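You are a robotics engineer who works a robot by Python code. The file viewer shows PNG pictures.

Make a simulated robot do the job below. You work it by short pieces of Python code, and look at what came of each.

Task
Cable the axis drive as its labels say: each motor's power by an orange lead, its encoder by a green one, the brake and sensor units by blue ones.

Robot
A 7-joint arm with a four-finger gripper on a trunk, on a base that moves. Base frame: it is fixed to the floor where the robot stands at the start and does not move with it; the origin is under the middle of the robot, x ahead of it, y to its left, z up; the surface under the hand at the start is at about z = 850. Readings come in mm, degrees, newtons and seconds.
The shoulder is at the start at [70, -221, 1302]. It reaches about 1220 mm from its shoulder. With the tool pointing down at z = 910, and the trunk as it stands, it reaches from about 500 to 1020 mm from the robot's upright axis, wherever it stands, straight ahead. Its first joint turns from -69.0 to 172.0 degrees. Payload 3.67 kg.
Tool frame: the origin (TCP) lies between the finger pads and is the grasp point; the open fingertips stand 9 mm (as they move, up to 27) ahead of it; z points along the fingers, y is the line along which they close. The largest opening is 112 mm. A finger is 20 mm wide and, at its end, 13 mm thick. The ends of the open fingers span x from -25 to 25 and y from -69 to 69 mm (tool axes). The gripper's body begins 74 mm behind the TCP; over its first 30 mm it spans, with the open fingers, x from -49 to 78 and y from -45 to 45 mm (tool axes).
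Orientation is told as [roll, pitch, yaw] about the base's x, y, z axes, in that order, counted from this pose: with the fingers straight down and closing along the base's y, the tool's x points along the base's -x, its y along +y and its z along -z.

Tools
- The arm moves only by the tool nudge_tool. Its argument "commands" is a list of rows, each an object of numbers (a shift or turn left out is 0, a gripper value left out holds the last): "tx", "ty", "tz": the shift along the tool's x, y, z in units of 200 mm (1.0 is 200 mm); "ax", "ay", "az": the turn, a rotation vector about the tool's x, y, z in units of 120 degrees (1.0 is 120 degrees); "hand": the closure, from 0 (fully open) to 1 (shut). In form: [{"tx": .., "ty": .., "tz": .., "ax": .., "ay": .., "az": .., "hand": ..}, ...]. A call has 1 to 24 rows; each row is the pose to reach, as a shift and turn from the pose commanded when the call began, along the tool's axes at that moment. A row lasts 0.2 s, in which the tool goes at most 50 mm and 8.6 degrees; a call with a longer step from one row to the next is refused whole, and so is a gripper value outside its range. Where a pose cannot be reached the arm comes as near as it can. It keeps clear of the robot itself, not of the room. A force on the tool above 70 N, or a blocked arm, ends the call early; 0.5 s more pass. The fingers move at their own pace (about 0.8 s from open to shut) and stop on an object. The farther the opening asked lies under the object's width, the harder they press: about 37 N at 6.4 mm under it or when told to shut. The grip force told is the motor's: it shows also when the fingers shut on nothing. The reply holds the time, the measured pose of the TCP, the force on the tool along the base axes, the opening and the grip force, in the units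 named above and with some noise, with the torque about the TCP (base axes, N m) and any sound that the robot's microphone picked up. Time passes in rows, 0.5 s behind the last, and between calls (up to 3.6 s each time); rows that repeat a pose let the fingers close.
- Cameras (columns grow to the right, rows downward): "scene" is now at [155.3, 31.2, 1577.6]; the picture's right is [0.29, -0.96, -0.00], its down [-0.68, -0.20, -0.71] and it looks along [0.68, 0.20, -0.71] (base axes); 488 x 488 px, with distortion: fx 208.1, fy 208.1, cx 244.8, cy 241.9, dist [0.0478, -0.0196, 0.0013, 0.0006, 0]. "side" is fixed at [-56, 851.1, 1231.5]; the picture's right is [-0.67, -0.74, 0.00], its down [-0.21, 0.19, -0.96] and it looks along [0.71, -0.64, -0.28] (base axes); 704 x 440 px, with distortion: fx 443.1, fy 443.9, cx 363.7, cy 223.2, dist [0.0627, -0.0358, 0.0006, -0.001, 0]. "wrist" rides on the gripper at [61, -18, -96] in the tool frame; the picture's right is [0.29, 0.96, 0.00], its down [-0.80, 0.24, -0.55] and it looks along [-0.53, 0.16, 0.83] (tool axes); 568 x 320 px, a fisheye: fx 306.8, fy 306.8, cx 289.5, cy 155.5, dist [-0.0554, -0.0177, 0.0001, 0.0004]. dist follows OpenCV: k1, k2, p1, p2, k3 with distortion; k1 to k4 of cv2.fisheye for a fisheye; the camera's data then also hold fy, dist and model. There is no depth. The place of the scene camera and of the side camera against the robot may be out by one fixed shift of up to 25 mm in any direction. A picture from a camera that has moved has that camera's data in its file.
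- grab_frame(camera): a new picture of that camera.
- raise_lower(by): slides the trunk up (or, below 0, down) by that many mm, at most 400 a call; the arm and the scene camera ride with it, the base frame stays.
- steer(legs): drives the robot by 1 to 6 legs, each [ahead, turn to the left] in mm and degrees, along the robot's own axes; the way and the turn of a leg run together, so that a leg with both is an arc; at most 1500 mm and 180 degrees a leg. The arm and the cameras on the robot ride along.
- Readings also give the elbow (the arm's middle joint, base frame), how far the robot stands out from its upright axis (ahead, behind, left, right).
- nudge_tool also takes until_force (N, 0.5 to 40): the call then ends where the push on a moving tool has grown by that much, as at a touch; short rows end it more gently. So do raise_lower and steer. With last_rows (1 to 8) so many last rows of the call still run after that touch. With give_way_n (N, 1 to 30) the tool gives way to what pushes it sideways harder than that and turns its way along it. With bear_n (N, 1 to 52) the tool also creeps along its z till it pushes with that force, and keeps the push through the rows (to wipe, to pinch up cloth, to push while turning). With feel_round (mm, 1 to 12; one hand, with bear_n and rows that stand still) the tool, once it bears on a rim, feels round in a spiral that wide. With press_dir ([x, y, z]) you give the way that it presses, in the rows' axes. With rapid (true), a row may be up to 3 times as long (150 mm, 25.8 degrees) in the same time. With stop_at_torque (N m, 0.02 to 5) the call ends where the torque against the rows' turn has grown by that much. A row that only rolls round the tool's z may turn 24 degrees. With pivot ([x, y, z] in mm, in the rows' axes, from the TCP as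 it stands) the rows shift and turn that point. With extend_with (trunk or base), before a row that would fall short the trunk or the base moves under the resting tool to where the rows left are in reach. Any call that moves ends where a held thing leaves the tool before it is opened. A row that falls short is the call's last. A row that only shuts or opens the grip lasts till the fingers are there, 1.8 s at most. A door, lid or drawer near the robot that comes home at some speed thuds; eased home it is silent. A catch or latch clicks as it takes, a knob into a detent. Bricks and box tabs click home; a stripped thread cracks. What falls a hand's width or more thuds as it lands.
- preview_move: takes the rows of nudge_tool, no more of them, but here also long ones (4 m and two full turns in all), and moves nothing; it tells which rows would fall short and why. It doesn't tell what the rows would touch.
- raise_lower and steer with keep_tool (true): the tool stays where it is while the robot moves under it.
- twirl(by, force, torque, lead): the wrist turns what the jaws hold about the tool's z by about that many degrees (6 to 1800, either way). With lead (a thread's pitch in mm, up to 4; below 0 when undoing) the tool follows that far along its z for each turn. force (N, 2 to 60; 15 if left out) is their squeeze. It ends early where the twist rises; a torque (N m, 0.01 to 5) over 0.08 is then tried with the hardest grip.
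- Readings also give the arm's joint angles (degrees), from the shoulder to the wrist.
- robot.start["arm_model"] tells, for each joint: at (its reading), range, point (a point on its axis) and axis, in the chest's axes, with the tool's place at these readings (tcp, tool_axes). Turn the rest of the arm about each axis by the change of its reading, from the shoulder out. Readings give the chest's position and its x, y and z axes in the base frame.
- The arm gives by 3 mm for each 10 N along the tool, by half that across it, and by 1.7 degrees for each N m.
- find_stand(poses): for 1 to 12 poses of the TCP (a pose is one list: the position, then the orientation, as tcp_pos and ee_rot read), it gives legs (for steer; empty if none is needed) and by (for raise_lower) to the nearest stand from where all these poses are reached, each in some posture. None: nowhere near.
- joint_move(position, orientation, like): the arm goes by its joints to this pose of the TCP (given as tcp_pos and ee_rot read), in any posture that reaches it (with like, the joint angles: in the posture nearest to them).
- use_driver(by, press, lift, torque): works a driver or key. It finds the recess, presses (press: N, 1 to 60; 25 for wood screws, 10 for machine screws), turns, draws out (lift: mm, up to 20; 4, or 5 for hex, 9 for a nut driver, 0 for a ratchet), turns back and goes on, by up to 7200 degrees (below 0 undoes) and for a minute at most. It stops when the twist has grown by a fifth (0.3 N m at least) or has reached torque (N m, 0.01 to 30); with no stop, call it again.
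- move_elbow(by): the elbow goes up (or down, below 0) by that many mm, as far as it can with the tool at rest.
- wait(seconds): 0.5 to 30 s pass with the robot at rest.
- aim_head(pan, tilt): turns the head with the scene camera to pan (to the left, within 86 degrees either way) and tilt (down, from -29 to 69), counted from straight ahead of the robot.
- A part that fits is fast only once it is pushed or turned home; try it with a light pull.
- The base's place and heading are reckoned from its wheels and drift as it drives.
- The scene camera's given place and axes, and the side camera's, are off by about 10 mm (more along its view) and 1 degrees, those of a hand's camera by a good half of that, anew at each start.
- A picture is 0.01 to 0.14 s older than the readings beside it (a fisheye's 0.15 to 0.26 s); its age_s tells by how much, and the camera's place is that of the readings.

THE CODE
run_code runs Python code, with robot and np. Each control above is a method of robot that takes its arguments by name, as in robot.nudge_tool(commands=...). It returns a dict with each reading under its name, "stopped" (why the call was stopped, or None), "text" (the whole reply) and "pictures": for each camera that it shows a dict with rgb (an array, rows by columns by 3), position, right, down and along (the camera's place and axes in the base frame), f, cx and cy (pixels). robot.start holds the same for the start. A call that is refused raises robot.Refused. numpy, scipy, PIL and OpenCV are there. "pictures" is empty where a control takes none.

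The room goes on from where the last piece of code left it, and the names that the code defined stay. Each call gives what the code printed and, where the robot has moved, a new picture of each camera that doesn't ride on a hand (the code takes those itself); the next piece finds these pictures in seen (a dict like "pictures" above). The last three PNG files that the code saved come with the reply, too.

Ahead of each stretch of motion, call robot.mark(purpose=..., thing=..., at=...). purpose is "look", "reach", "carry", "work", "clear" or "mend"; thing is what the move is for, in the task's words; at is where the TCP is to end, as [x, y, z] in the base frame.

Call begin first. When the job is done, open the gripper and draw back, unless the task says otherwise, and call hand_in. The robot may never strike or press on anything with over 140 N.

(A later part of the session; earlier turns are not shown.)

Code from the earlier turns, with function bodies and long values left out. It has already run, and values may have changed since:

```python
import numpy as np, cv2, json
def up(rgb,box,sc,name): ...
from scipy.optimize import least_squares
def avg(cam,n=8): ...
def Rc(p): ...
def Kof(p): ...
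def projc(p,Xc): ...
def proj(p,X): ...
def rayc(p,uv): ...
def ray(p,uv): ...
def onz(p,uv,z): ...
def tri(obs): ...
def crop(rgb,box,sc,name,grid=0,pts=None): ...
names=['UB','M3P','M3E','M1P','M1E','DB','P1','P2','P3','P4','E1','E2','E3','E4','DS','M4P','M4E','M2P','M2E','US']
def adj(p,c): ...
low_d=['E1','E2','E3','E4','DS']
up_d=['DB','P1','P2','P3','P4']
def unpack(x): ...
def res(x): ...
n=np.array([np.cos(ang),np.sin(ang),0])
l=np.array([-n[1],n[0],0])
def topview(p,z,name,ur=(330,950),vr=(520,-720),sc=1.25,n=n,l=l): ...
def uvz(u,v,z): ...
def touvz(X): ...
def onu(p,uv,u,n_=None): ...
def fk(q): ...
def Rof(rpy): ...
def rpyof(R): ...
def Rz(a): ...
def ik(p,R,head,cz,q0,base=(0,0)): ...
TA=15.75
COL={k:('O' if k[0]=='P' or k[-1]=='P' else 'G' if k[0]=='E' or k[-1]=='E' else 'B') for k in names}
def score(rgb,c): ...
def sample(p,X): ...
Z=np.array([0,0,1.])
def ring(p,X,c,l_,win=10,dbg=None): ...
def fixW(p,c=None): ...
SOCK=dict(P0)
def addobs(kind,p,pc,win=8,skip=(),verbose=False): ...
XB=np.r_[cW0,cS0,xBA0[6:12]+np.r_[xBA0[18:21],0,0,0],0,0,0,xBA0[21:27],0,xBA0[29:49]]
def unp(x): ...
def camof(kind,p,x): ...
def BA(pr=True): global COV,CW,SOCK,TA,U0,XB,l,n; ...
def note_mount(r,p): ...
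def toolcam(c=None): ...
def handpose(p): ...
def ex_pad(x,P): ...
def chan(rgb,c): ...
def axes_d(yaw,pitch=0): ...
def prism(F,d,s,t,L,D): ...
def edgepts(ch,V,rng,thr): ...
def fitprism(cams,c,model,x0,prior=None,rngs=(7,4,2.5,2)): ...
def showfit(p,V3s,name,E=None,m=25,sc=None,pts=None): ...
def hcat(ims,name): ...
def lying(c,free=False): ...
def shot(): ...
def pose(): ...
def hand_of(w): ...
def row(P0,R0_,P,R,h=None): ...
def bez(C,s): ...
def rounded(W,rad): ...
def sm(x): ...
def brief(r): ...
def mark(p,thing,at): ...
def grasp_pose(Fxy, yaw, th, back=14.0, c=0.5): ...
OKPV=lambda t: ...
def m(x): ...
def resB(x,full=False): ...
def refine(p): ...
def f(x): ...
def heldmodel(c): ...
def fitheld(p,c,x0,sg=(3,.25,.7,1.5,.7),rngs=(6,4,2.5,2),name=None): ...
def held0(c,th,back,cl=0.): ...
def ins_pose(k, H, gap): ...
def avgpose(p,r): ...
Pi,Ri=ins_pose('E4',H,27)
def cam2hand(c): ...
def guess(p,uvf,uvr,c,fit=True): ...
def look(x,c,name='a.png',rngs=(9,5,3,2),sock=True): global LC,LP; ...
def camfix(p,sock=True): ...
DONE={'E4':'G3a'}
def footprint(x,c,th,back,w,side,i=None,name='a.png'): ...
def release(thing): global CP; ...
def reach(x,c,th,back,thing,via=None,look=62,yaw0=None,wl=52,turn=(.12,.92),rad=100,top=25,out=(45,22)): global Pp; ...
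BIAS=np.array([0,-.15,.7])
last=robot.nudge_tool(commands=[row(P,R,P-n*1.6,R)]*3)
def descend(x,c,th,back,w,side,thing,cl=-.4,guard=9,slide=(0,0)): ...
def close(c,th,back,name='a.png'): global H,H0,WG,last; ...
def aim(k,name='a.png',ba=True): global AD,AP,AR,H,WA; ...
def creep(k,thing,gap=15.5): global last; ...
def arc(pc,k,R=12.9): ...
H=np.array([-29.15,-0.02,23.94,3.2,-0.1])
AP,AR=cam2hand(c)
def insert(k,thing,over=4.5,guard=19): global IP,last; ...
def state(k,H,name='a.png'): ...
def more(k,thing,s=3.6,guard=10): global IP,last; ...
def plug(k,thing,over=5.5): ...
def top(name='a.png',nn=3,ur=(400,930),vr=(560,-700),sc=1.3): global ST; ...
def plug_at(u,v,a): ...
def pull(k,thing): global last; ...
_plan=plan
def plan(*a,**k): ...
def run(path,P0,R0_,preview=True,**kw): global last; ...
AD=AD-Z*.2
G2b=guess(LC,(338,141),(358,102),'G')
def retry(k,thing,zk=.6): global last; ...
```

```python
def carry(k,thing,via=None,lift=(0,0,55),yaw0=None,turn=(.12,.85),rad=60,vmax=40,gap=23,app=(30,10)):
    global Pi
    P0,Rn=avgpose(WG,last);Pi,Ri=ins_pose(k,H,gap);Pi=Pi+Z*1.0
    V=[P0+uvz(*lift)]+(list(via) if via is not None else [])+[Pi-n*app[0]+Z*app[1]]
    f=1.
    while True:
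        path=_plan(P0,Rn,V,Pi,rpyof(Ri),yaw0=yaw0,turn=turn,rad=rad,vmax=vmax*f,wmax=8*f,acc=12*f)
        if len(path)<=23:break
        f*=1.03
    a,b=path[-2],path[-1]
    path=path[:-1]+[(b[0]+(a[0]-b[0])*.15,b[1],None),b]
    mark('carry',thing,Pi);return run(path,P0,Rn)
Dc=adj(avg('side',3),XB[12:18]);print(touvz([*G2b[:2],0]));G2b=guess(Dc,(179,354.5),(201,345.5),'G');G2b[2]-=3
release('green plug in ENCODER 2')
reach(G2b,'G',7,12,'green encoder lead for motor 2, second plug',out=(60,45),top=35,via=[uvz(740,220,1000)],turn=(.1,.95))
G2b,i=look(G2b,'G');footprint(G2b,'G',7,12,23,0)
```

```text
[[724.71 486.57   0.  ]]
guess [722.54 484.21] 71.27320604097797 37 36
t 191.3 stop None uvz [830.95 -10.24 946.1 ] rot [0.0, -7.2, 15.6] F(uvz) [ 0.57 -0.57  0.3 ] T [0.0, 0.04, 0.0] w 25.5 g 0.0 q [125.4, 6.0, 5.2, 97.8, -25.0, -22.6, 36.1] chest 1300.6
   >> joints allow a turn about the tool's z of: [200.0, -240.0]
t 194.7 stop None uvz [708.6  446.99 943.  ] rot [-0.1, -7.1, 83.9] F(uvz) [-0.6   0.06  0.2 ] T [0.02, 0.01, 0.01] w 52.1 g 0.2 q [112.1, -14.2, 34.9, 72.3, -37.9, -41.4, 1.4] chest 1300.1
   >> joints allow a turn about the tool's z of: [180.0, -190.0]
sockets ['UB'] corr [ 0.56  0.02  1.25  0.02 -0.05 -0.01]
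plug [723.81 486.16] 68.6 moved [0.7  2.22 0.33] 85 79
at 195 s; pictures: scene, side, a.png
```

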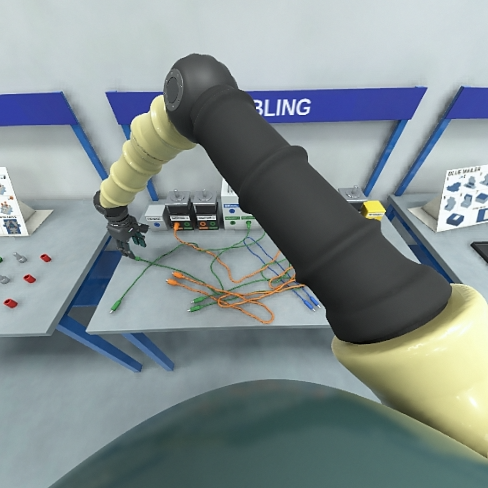

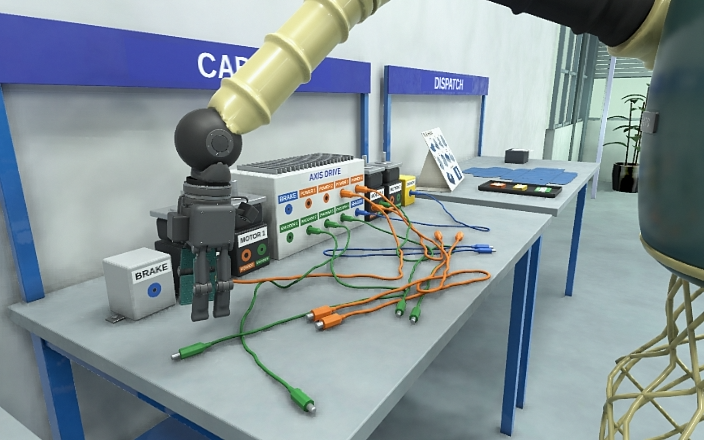

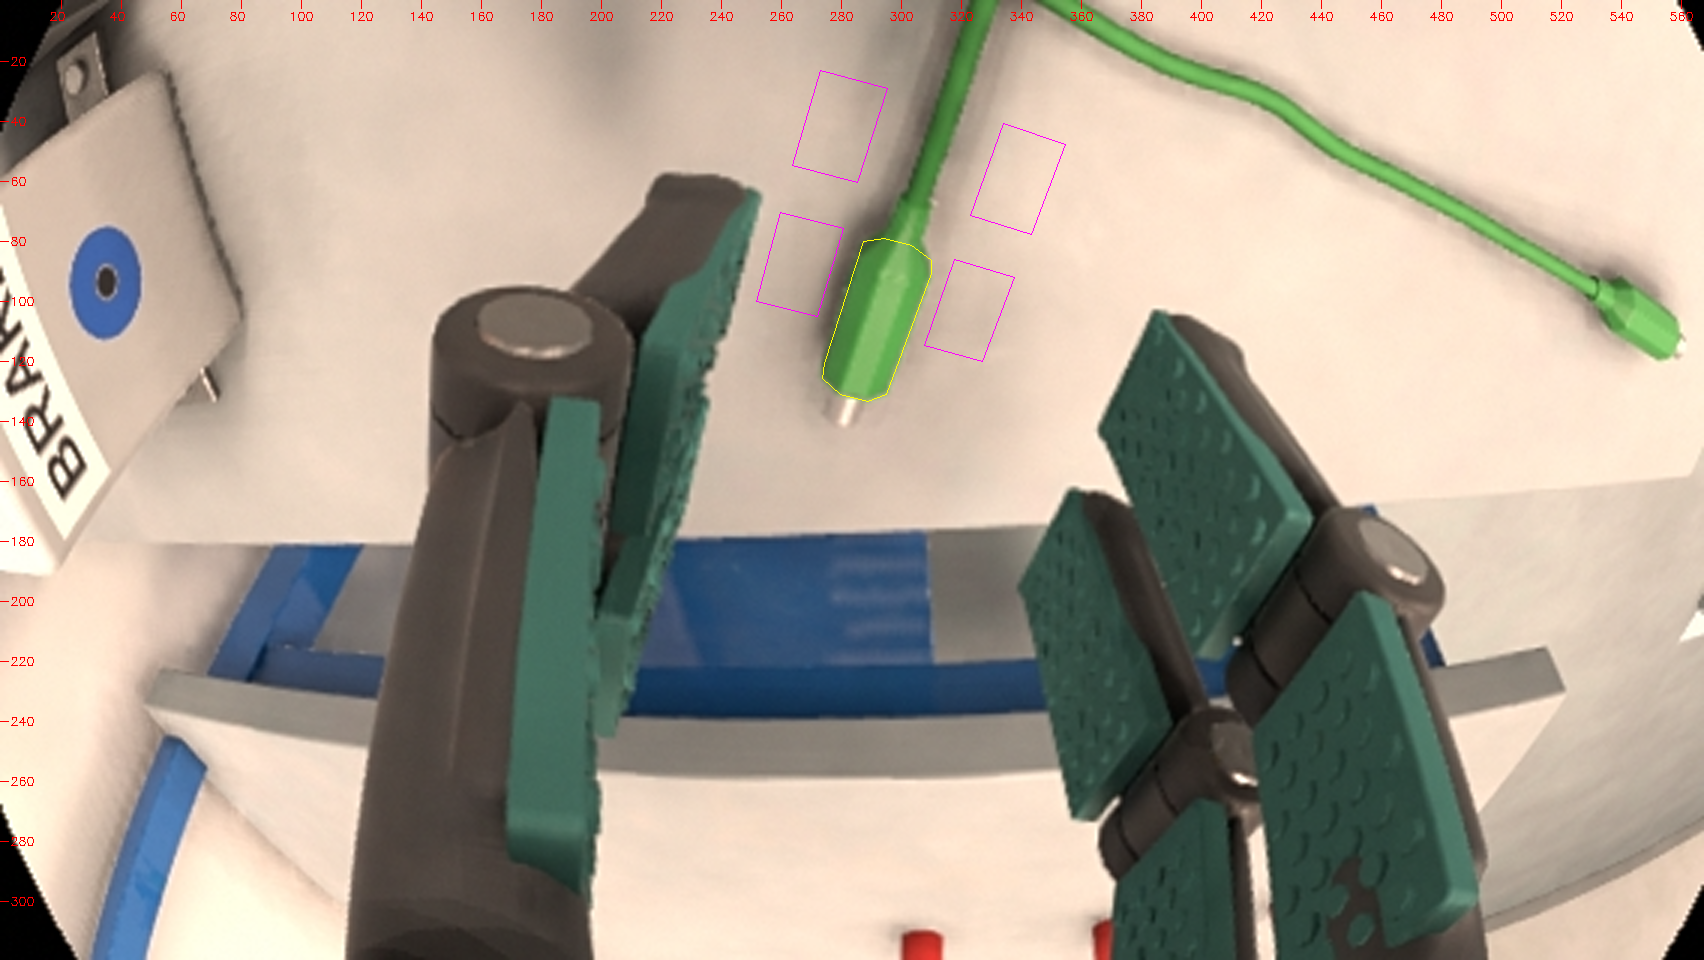

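```python
G1a=guess(LC,(556,114),(538,99),'G')
r=descend(G2b,'G',7,12,23,0,'green encoder lead for motor 2, second plug',cl=-.7)
if not r['stopped'] and close('G',7,12,'b.png'):
    P0,Rn=avgpose(WG,last);Pm=uvz(745,-230,1090)
    path=plan(P0,Rn,[P0+uvz(0,-45,200),uvz(730,100,1130)],Pm,[0,-7,TA-12],turn=(.1,.9),rad=150,vmax=44,acc=14)
    mark('carry','green encoder lead to MOTOR 2 ENCODER',ins_pose('M2E',H,23)[0]);run(path,P0,Rn)
    crop(robot.grab_frame(camera='side')['pictures']['side']['rgb'],(150,110,530,425),4,'a.png',20)
```

```text
guess [493.69 476.21] 162.6040005662497 46 44
t 197.8 stop None uvz [707.52 448.33 880.7 ] rot [-0.1, -6.9, 84.4] F(uvz) [-1.32 -0.26  7.8 ] T [-0.14, 0.08, -0.02] w 23.3 g 0.3 q [106.9, -15.8, 32.3, 69.3, -38.5, -38.8, 0.6] chest 1299.5
   >> joints allow a turn about the tool's z of: [180.0, -180.0]
z err 1.1575018598991846
t 198.6 stop None uvz [707.93 448.32 880.2 ] rot [0.0, -6.7, 84.5] F(uvz) [-1.73 -0.24  5.3 ] T [0.02, 0.07, 0.03] w 15.0 g 34.7 q [106.7, -15.9, 32.3, 69.0, -38.3, -39.3, 0.4] chest 1299.4
   >> mean force: [-1.11, -0.92, 5.87]
   >> joints allow a turn about the tool's z of: [180.0, -180.0]
held [-38.36   0.24  27.5    7.36  -0.18] expected [-37.02   0.    27.96   7.     0.  ] 26 26
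t 203.7 stop None uvz [ 741.96 -231.99 1084.7 ] rot [0.1, -7.1, 3.3] F(uvz) [ 0.32  0.02 -0.7 ] T [0.01, -0.01, -0.01] w 15.0 g 34.7 q [149.0, 19.0, -10.1, 116.8, -29.1, -24.4, 34.7] chest 1301.0
   >> joints allow a turn about the tool's z of: [210.0, -240.0]
at 204 s; pictures: scene, side, b.png, a.png
```

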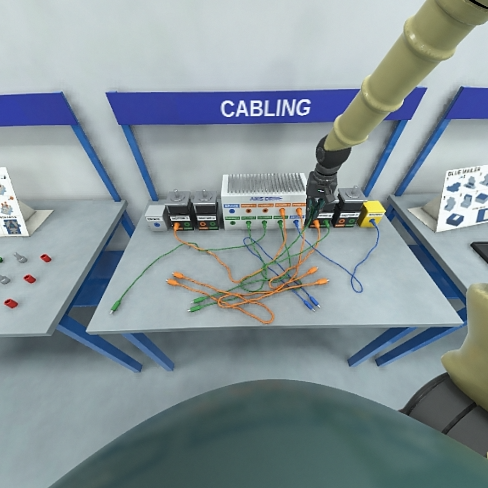

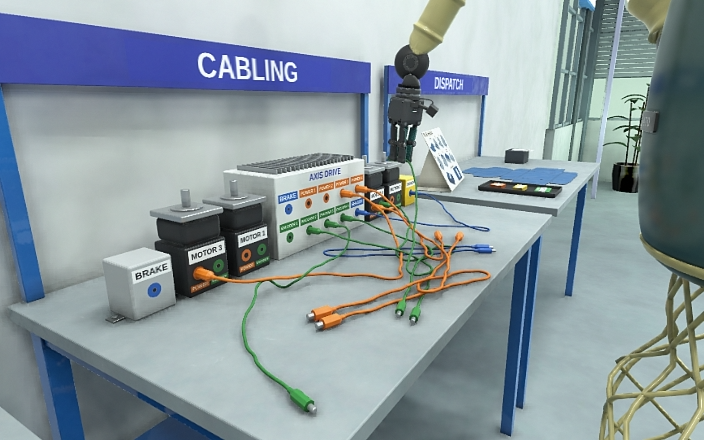

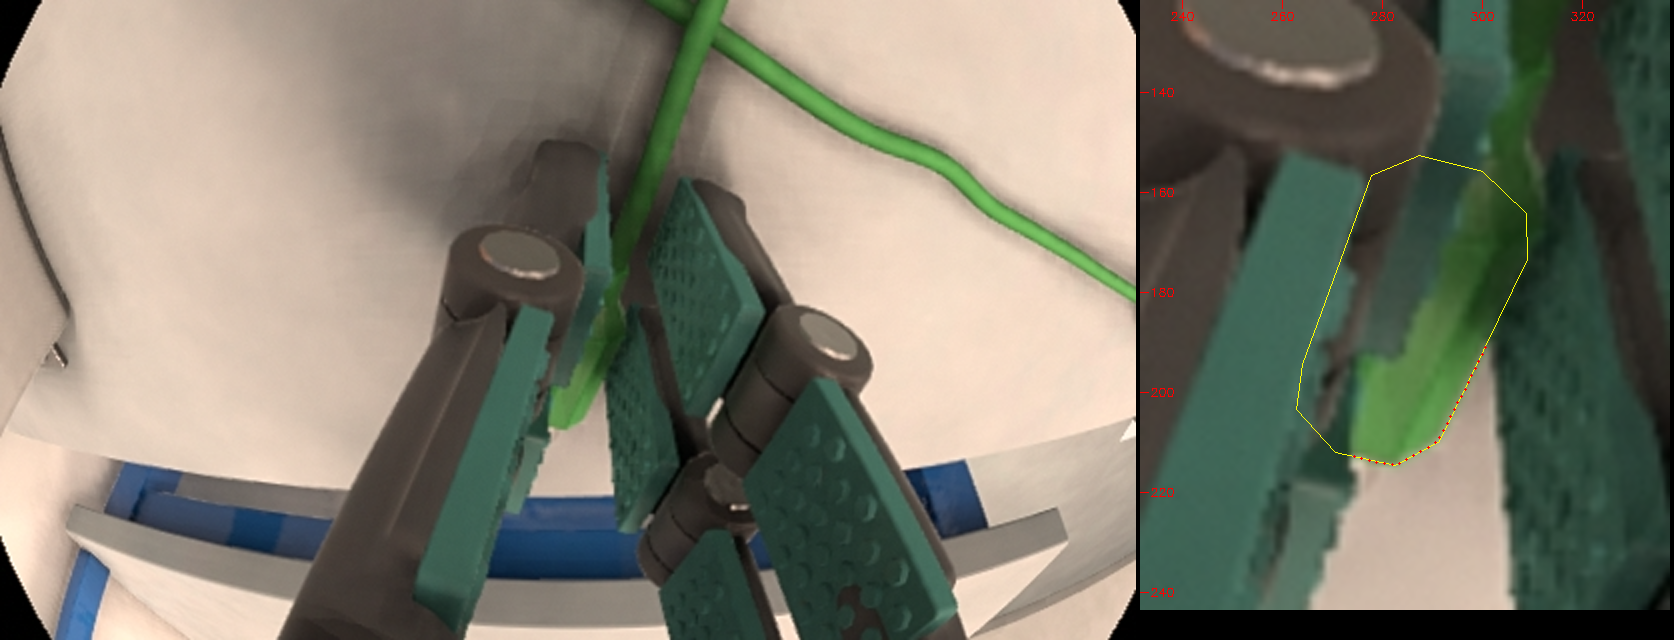

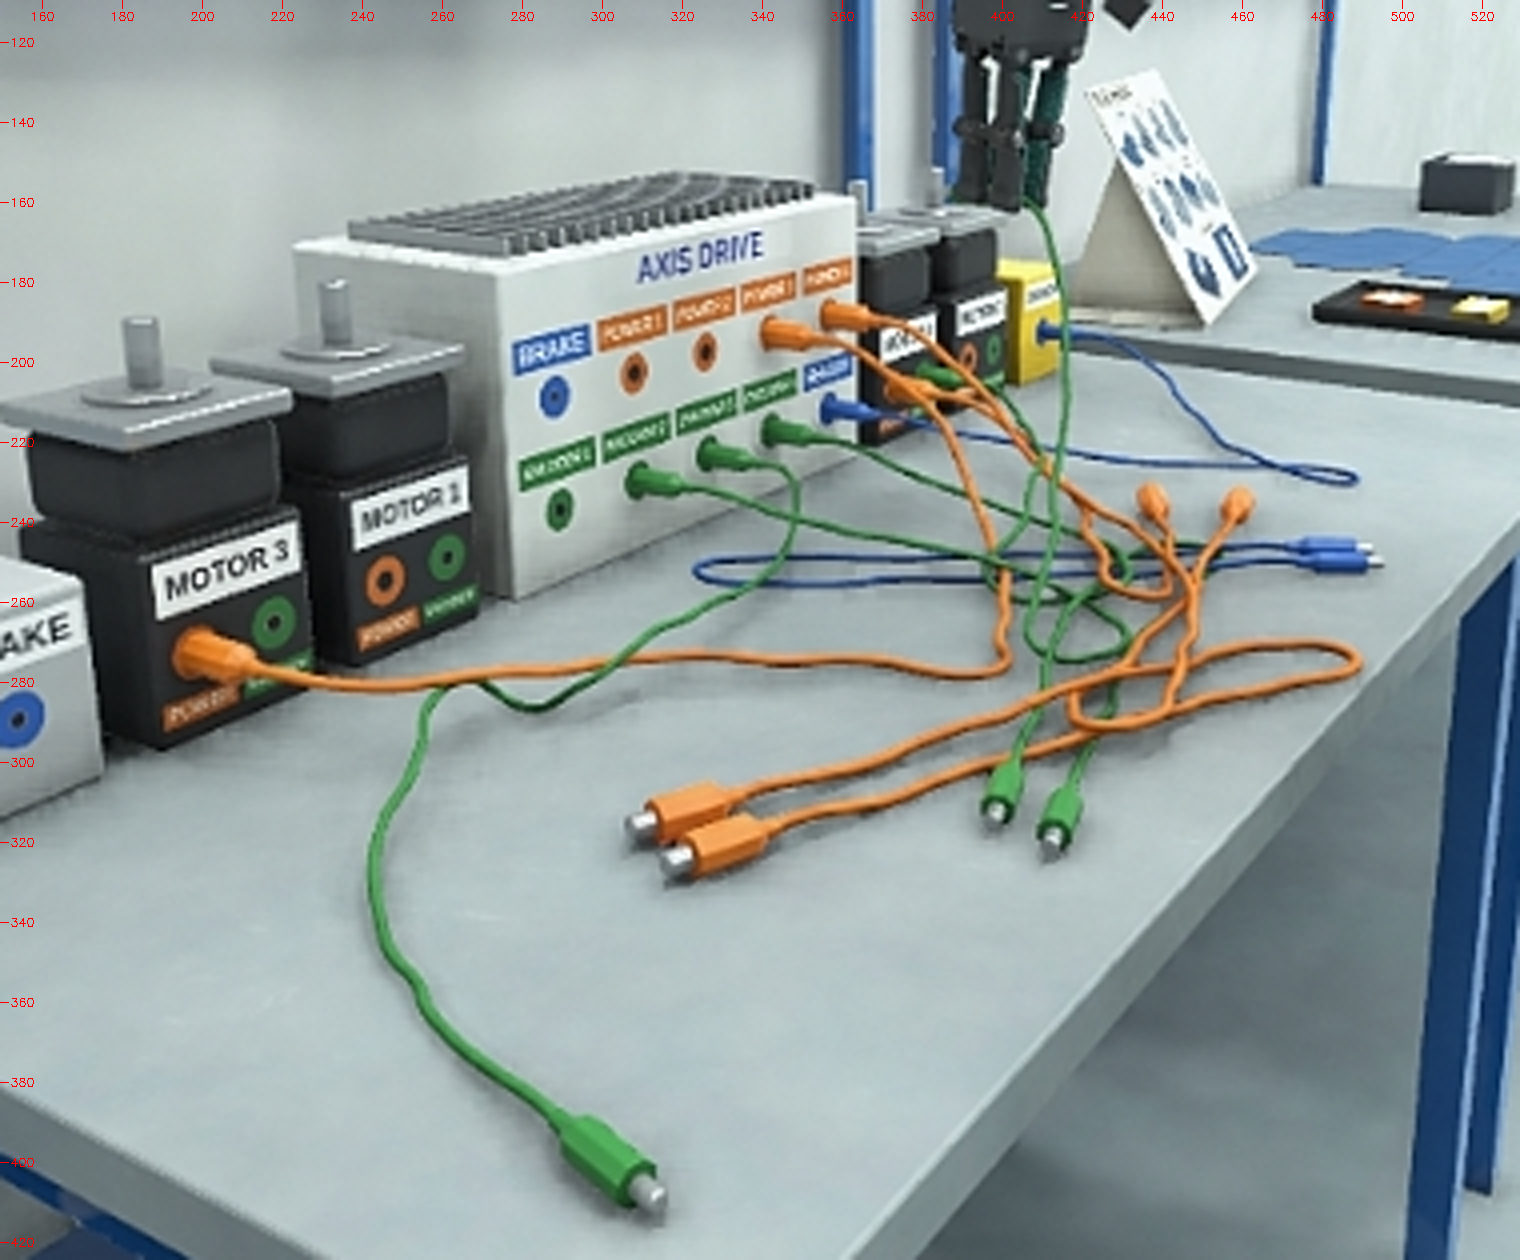

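```python
WG=shot()
carry('M2E','green encoder lead to MOTOR 2 ENCODER',lift=(12,-215,-45),app=(38,14),turn=(.1,.8),rad=110,vmax=36)
aim('M2E');print(last['chest position'])
```

```text
t 206.9 stop None uvz [ 819.89 -489.87  915.7 ] rot [0.4, -7.5, 15.6] F(uvz) [-0.78  0.94  0.4 ] T [0.01, 0.05, -0.04] w 15.0 g 34.6 q [134.6, 48.1, -11.2, 92.7, -42.0, -27.3, 7.1] chest 1300.3
   >> joints allow a turn about the tool's z of: [240.0, -190.0]
held [-38.42   0.33  27.46   6.95  -0.01] change [-0.06  0.08 -0.04 -0.41  0.18] 17 17 arc (array([-0.79, -0.96]), 51, 51)
to go (u,v,z) [22.22 -2.08 -0.53] rot [ 0.43 -7.52 15.55] want [ 0.   -6.95 15.58]
[1.7, -0.0, 1300.3]
at 207 s; pictures: scene, side, a.png
```

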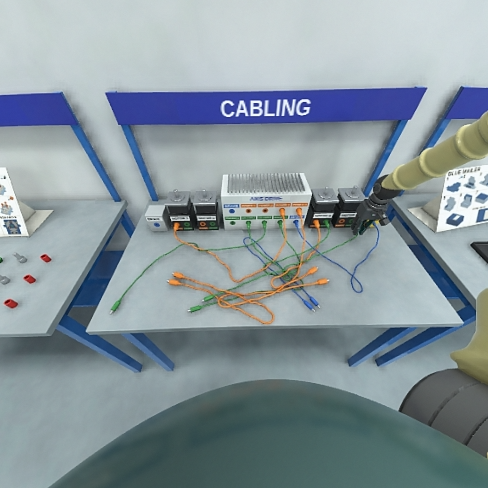

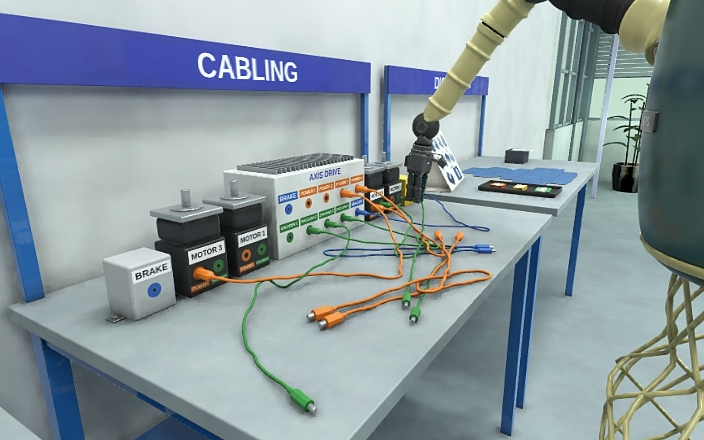

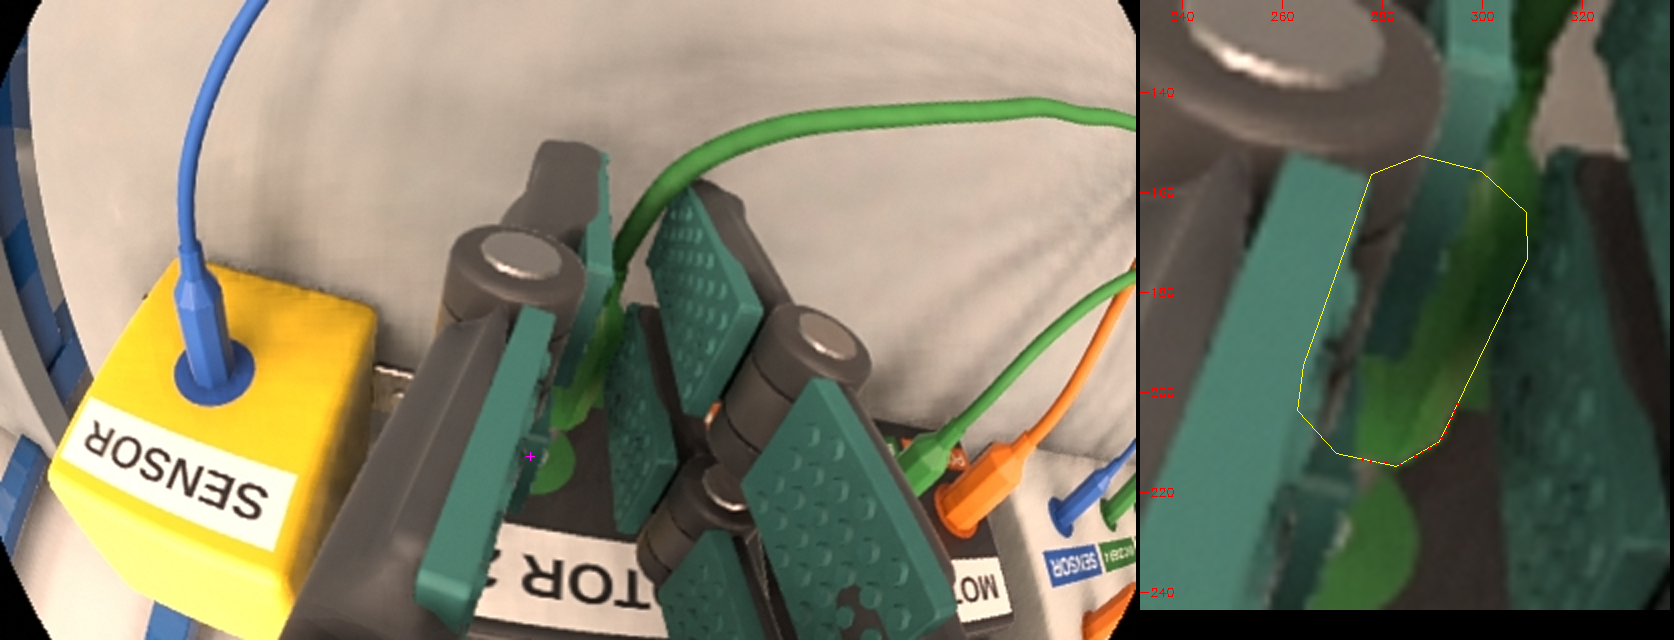

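```python
RR=lambda k:12.85 if k in low_d+up_d+['UB','US'] else 13.15
def camfix2(p,target=None,pr=True):
    P,R=avgpose(p,last);tc=toolcam();c=dict(p);c['position']=P+R@tc['position'];c['right'],c['down'],c['along']=(R@Rc(tc)).T
    y=np.zeros(6)
    for it in range(2):
        cc=adj(c,y);L=[]
        for k in names:
            Xc=(SOCK[k]-cc['position'])@Rc(cc);dist=np.linalg.norm(Xc)
            if Xc[2]<20 or dist>420: continue
            uv=proj(cc,SOCK[k])[0]
            if not(0<uv[0]<568 and 0<uv[1]<320): continue
            a=arc(cc,k,RR(k))
            if a is None or a[1]<28 or a[1]<.7*a[2] or np.linalg.norm(a[0])>3: continue
            pts=a[3][abs(np.hypot(*(a[3]-a[0]).T)-RR(k))<.4]
            L.append((k,rayc(p,proj(cc,SOCK[k]+pts[:,:1]*l+pts[:,1:]*Z)),dist))
        if not L: break
        def f(x):
            c2=adj(c,x[:6]);r=[x[:3]/.7,x[3:6]/.08]
            for j,(k,rc,dist) in enumerate(L):
                e=x[6+3*j:9+3*j];rw=rc@Rc(c2).T;X=c2['position']+rw*((SOCK[k]-c2['position'])@n/(rw@n))[:,None]-SOCK[k]
                r.append((np.hypot(X@l-e[0],X[:,2]-e[1])-RR(k)-e[2])/(.45*dist/150));r.append(e/np.array([.25,.25,.12]))
            return np.concatenate(r)
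        o=least_squares(f,np.r_[y,np.zeros(3*len(L))]);y=o.x[:6]
    off=np.zeros(2)
    for j,(k,_,_) in enumerate(L):
        if k==target: off=o.x[6+3*j:8+3*j]
    if pr: print('rings',[(k,len(r)) for k,r,_ in L],'corr',y,'off',off)
    return adj(c,y),off,y
def camfix(p,sock=True): return camfix2(p)[0]
def aim(k,name='a.png',ba=False):
    global AP,AR,AD,H,WA,CORR
    WA=p=shot();c,off,CORR=camfix2(p,k)
    H2,ne,ni,im=fitheld(p,COL[k],np.r_[H[0],H0[1:]],sg=(2,.2,.6,.8,.35));print('held',H2,'change',H2-H,ne,ni);H=H2
    AP,AR=cam2hand(c);F=AP+AR@H[:3];AD=SOCK[k]+off[0]*l+off[1]*Z-F
    print('to go (u,v,z)',touvz(AD)[0],'rot',rpyof(AR),'want',np.array([0,-H[3],TA-H[4]]))
    hcat([crop(p['rgb'],(0,0,568,320),2,None,0,proj(c,np.array([SOCK[k]]))),im],name)
aim('M2E')
```

```text
rings [('P4', 50), ('DS', 91), ('M4P', 81), ('M2E', 46), ('US', 110)] corr [ 0.12  0.75  0.5   0.01 -0.01  0.03] off [-0.07 -0.13]
held [-38.33   0.28  27.29   6.96  -0.02] change [ 0.09 -0.05 -0.17  0.01 -0.01] 17 17
to go (u,v,z) [22.01 -2.06 -0.38] rot [ 0.44 -7.53 15.58] want [ 0.   -6.96 15.59]
at 207 s; pictures: a.png
```

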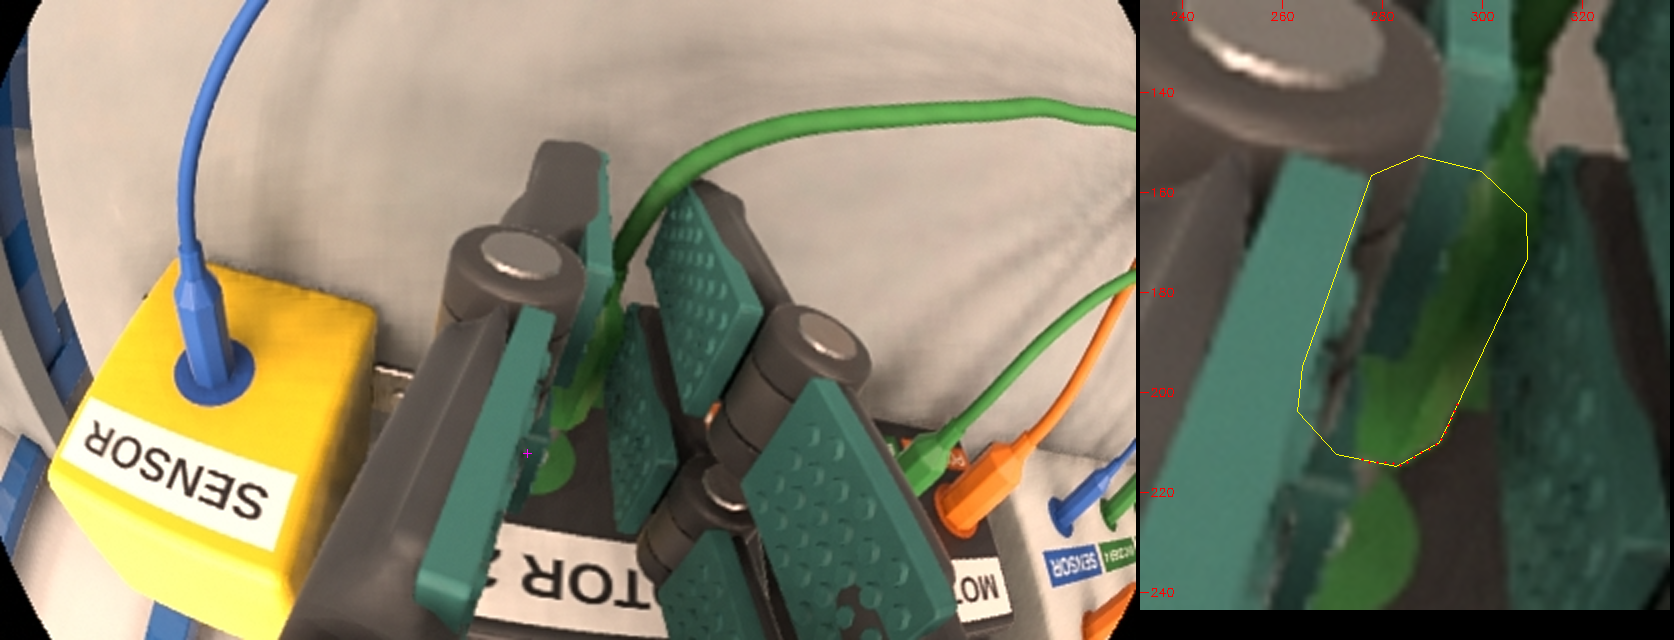

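```python
if plug('M2E','green plug into MOTOR 2 ENCODER'): DONE['M2E']='G2b'
top('b.png')
```

```text
t 209.8 stop None uvz [ 841.74 -493.06  917.4 ] rot [0.1, -6.8, 15.7] F(uvz) [-13.77   2.38   0.2 ] T [0.01, 0.25, 0.03] w 15.0 g 35.1 q [131.7, 48.1, -8.1, 88.4, -40.6, -30.5, 5.6] chest 1300.5
   >> joints allow a turn about the tool's z of: [240.0, -190.0]
   >> heard: snap
rings [('P4', 47), ('DS', 96), ('M4P', 86), ('US', 107)] corr [-0.26  1.1   0.19  0.03 -0.01  0.04] off [0. 0.]
held [-38.05   0.29  27.27   7.38  -0.22] 9 9 front-socket [-0.06  0.18  0.16] rot [ 0.11 -6.77 15.71] chest [-1.2, -0.3, 1300.5]
t 210.7 stop None uvz [ 840.27 -490.88  915.6 ] rot [0.0, -7.5, 15.7] F(uvz) [4.04 0.33 0.3 ] T [0.04, -0.16, -0.1] w 15.0 g 34.3 q [132.3, 47.9, -9.0, 89.4, -40.9, -28.9, 6.1] chest 1300.2
   >> mean force: [4.19, 1.19, 0.69]
   >> joints allow a turn about the tool's z of: [240.0, -190.0]
mean force uvz [4.36 0.02 0.69]
rings [('P4', 37), ('DS', 107), ('M4P', 94), ('US', 108)] corr [ 1.14  0.39  0.29  0.03 -0.05 -0.04] off [0. 0.]
held [-38.25   0.27  27.31   7.4   -0.25] 12 12 front-socket [-0.19  0.24  0.12] rot [-0.01 -7.59 15.69] chest [2.2, -0.9, 1300.2]
HOME
at 211 s; pictures: scene, side, a.png, b.png
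```

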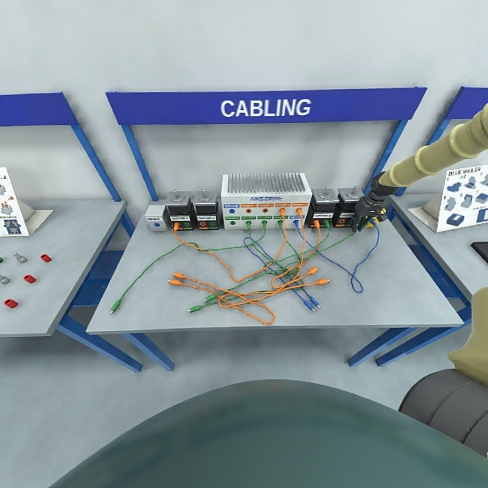

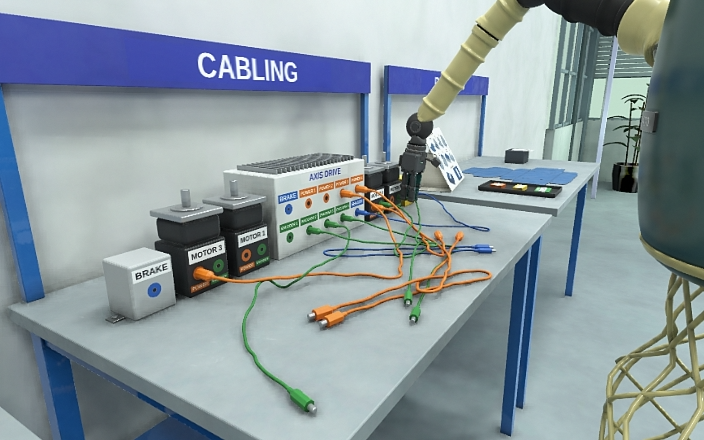

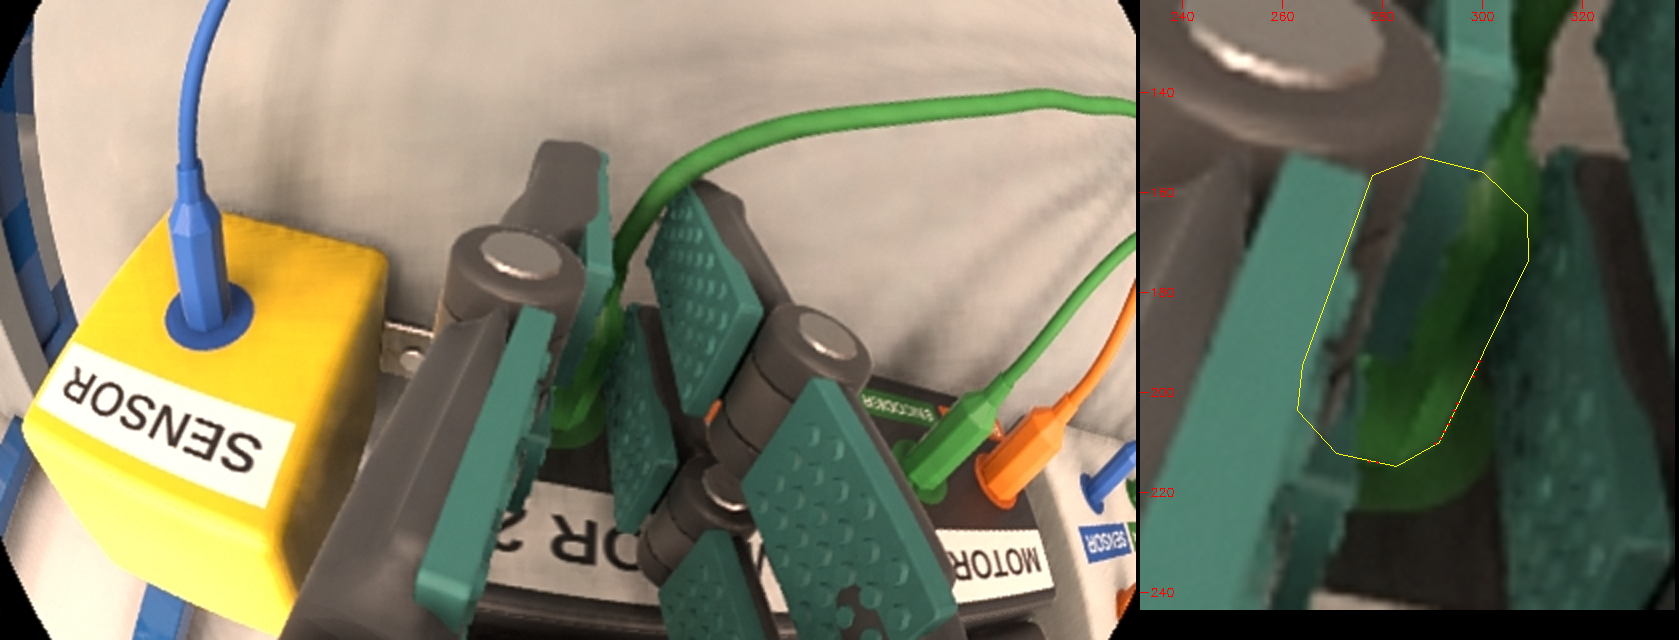

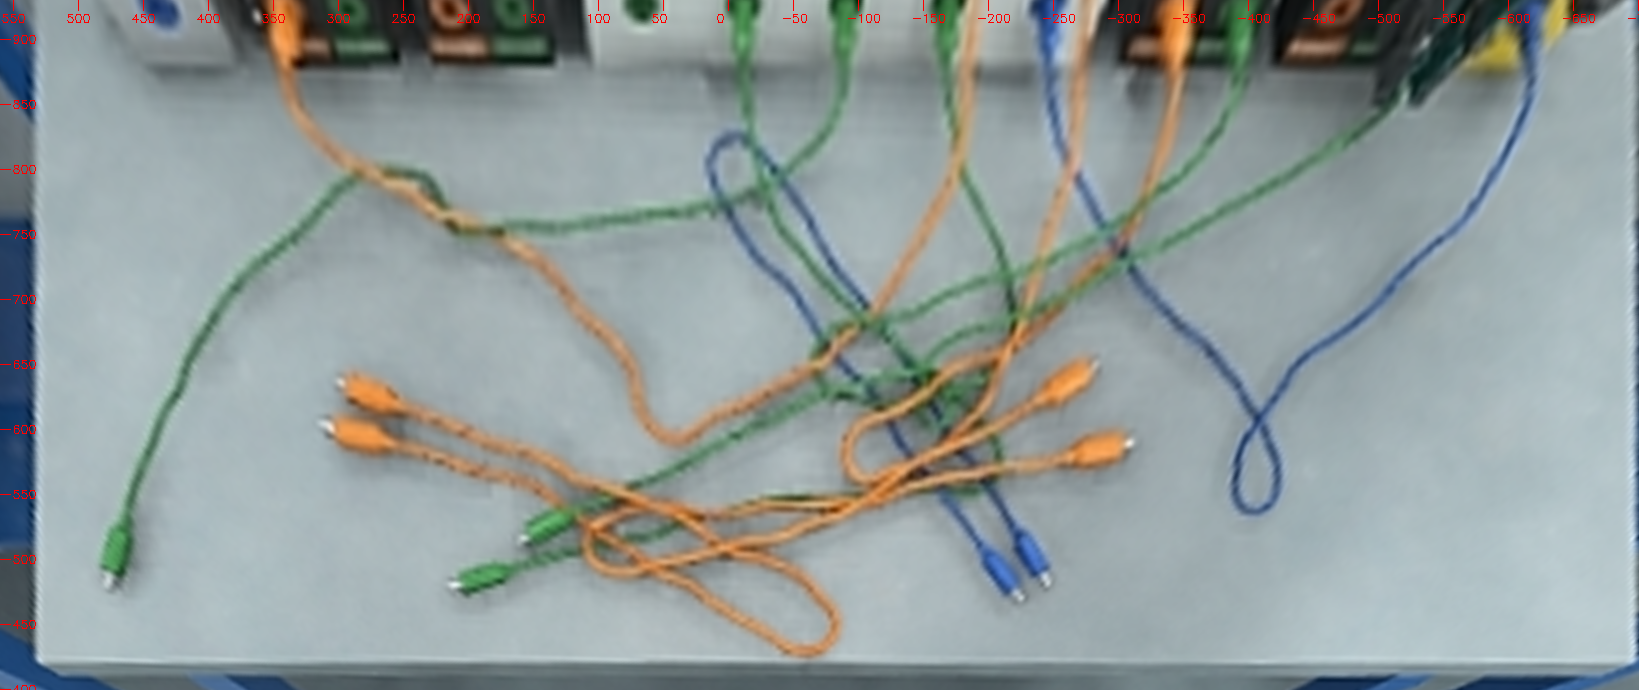

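```python
BIAS=np.array([0,0,.55])
O4a=guess(ST,(ST and proj(ST,uvz(645,-271,859))[0]),proj(ST,uvz(630,-246,859))[0],'O',fit=False);O4a=plug_at(643,-270,-60)
release('green plug in MOTOR 2 ENCODER')
reach(O4a,'O',4,6,'orange power lead for motor 2, first plug',out=(70,45),top=40,turn=(.15,.95))
O4a,i=look(O4a,'O');footprint(O4a,'O',4,6,26,0)
```

```text
t 213.4 stop None uvz [ 832.99 -492.8   943.2 ] rot [0.2, -7.4, 15.9] F(uvz) [-1.18  0.23  0.7 ] T [0.0, 0.0, 0.01] w 25.6 g 0.1 q [136.3, 47.5, -11.1, 91.3, -40.6, -30.5, 5.5] chest 1301.6
   >> joints allow a turn about the tool's z of: [240.0, -190.0]
t 216.5 stop None uvz [ 625.8  -241.66  941.8 ] rot [-0.2, -3.9, -44.5] F(uvz) [ 0.25  0.14 -0.6 ] T [0.0, 0.03, -0.03] w 51.6 g 0.1 q [135.0, 11.5, -15.3, 127.1, -6.2, -5.0, 63.2] chest 1301.5
   >> joints allow a turn about the tool's z of: [190.0, -300.0]
rings [] corr [0. 0. 0. 0. 0. 0.] off [0. 0.]
plug [ 641.19 -271.52] -58.6 moved [-1.33 -1.95  1.4 ] 101 92
at 217 s; pictures: scene, side, a.png
```

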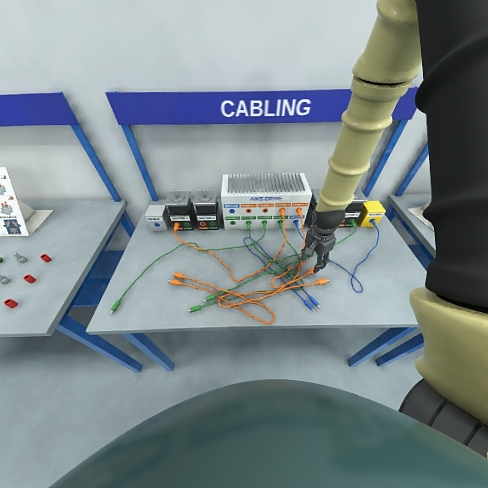

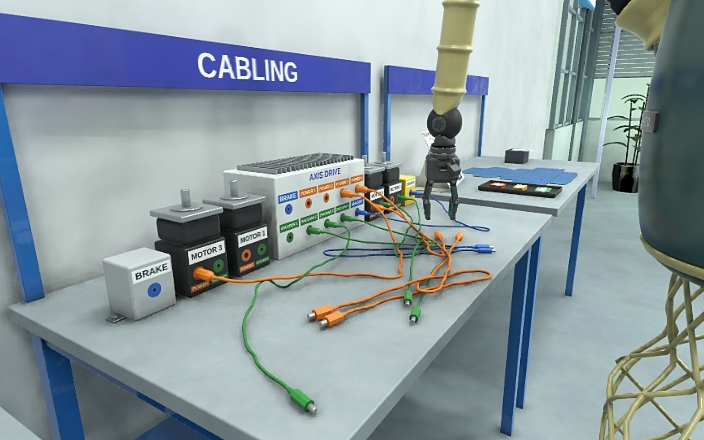

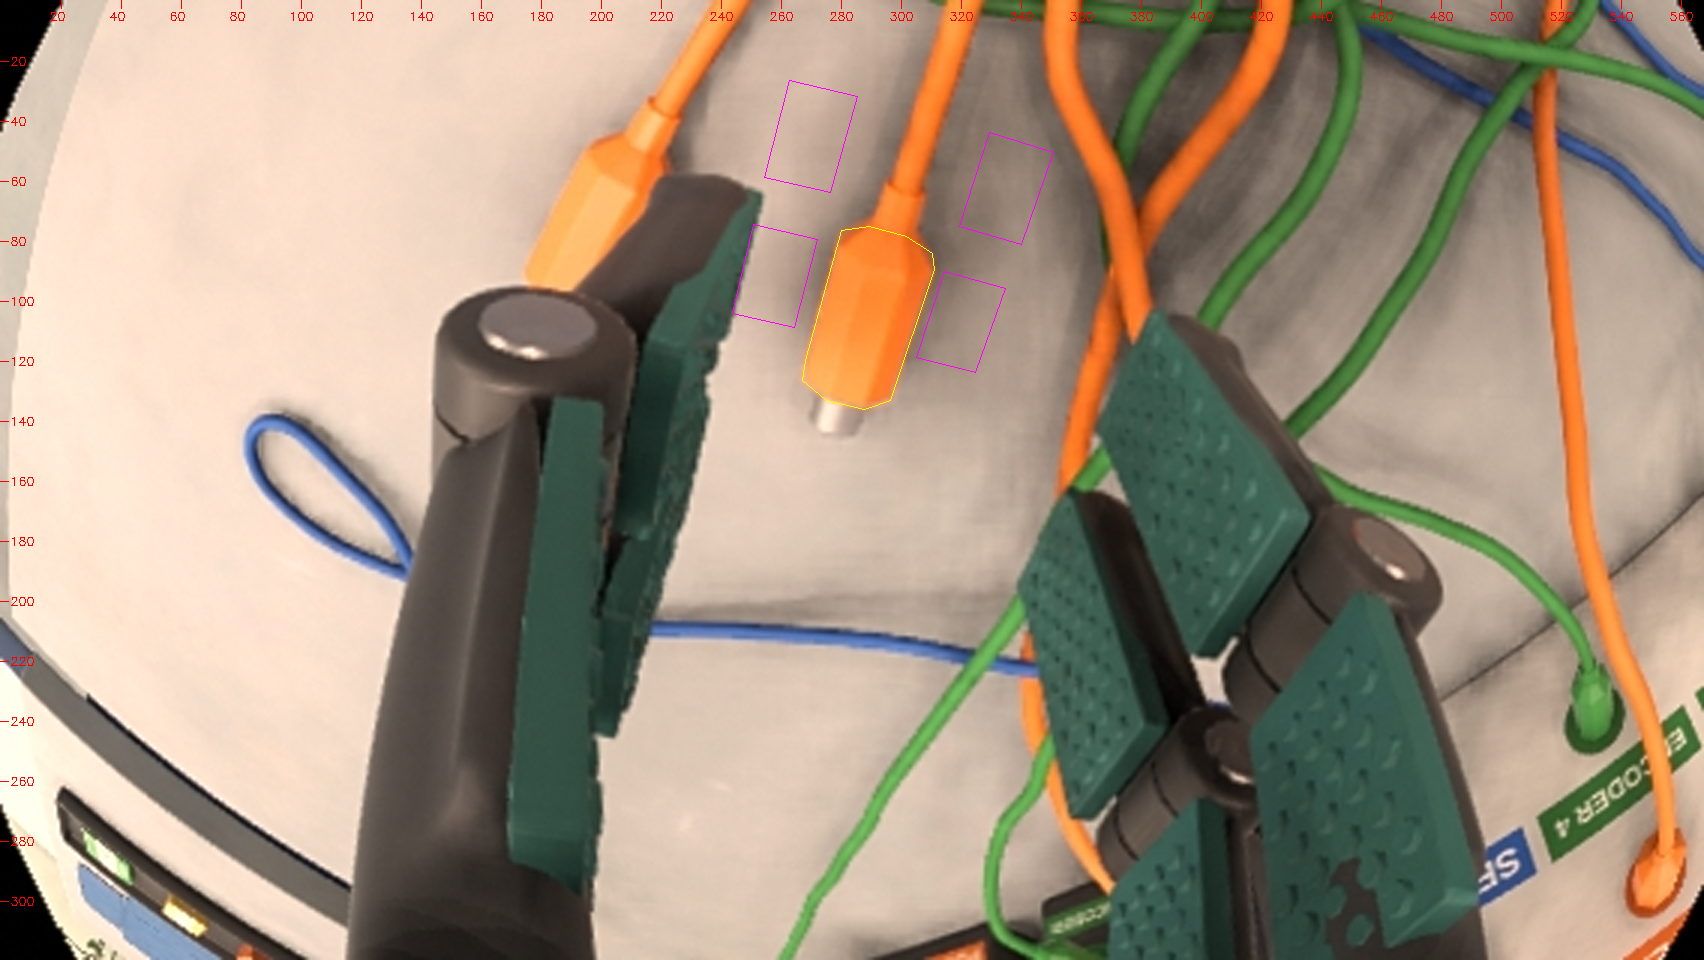

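```python
r=descend(O4a,'O',4,6,26,0,'orange power lead for motor 2, first plug')
if not r['stopped'] and close('O',4,6,'b.png'):
    carry('P2','orange power lead to POWER 2',lift=(-5,25,150),via=[uvz(700,-100,1045)],app=(45,18),turn=(.15,.8),rad=90)
    aim('P2')
```

```text
t 219.6 stop None uvz [ 625.52 -241.9   878.8 ] rot [0.2, -4.0, -43.3] F(uvz) [-0.09 -0.7   0.6 ] T [0.05, 0.0, -0.01] w 25.6 g 0.1 q [127.3, 12.8, -13.8, 124.8, -6.0, 0.9, 62.1] chest 1301.5
   >> joints allow a turn about the tool's z of: [210.0, -320.0]
z err 0.12283317927756343
t 220.1 stop None uvz [ 625.66 -242.14  878.5 ] rot [0.2, -4.0, -43.3] F(uvz) [-0.13 -0.48  3.2 ] T [-0.02, -0.03, 0.0] w 18.5 g 37.0 q [127.2, 12.8, -13.8, 124.7, -6.0, 0.9, 62.1] chest 1301.5
   >> mean force: [-0.31, -0.56, 3.2]
   >> joints allow a turn about the tool's z of: [210.0, -320.0]
held [-32.04  -0.11  22.36   4.07  -0.02] expected [-31.38   0.    22.22   4.     0.  ] 28 28
t 223.9 stop None uvz [825.15 -81.71 987.2 ] rot [0.1, -4.2, 15.6] F(uvz) [-0.67 -0.54 -0.7 ] T [-0.01, 0.02, 0.0] w 18.5 g 36.7 q [130.3, 14.1, 4.3, 100.3, -27.9, -28.2, 31.7] chest 1299.6
   >> joints allow a turn about the tool's z of: [200.0, -230.0]
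rings [('DB', 87), ('P2', 58), ('P3', 96), ('P4', 95), ('E1', 76), ('E4', 65), ('DS', 118)] corr [ 0.3  -0.28 -0.2  -0.01 -0.01  0.06] off [0.07 0.09]
held [-31.9   -0.09  22.5    4.3   -0.18] change [ 0.13  0.02  0.14  0.24 -0.16] 33 33
to go (u,v,z) [24.28 -1.64  0.81] rot [ 0.12 -4.16 15.72] want [ 0.   -4.3  15.76]
at 224 s; pictures: scene, side, b.png, a.png
```

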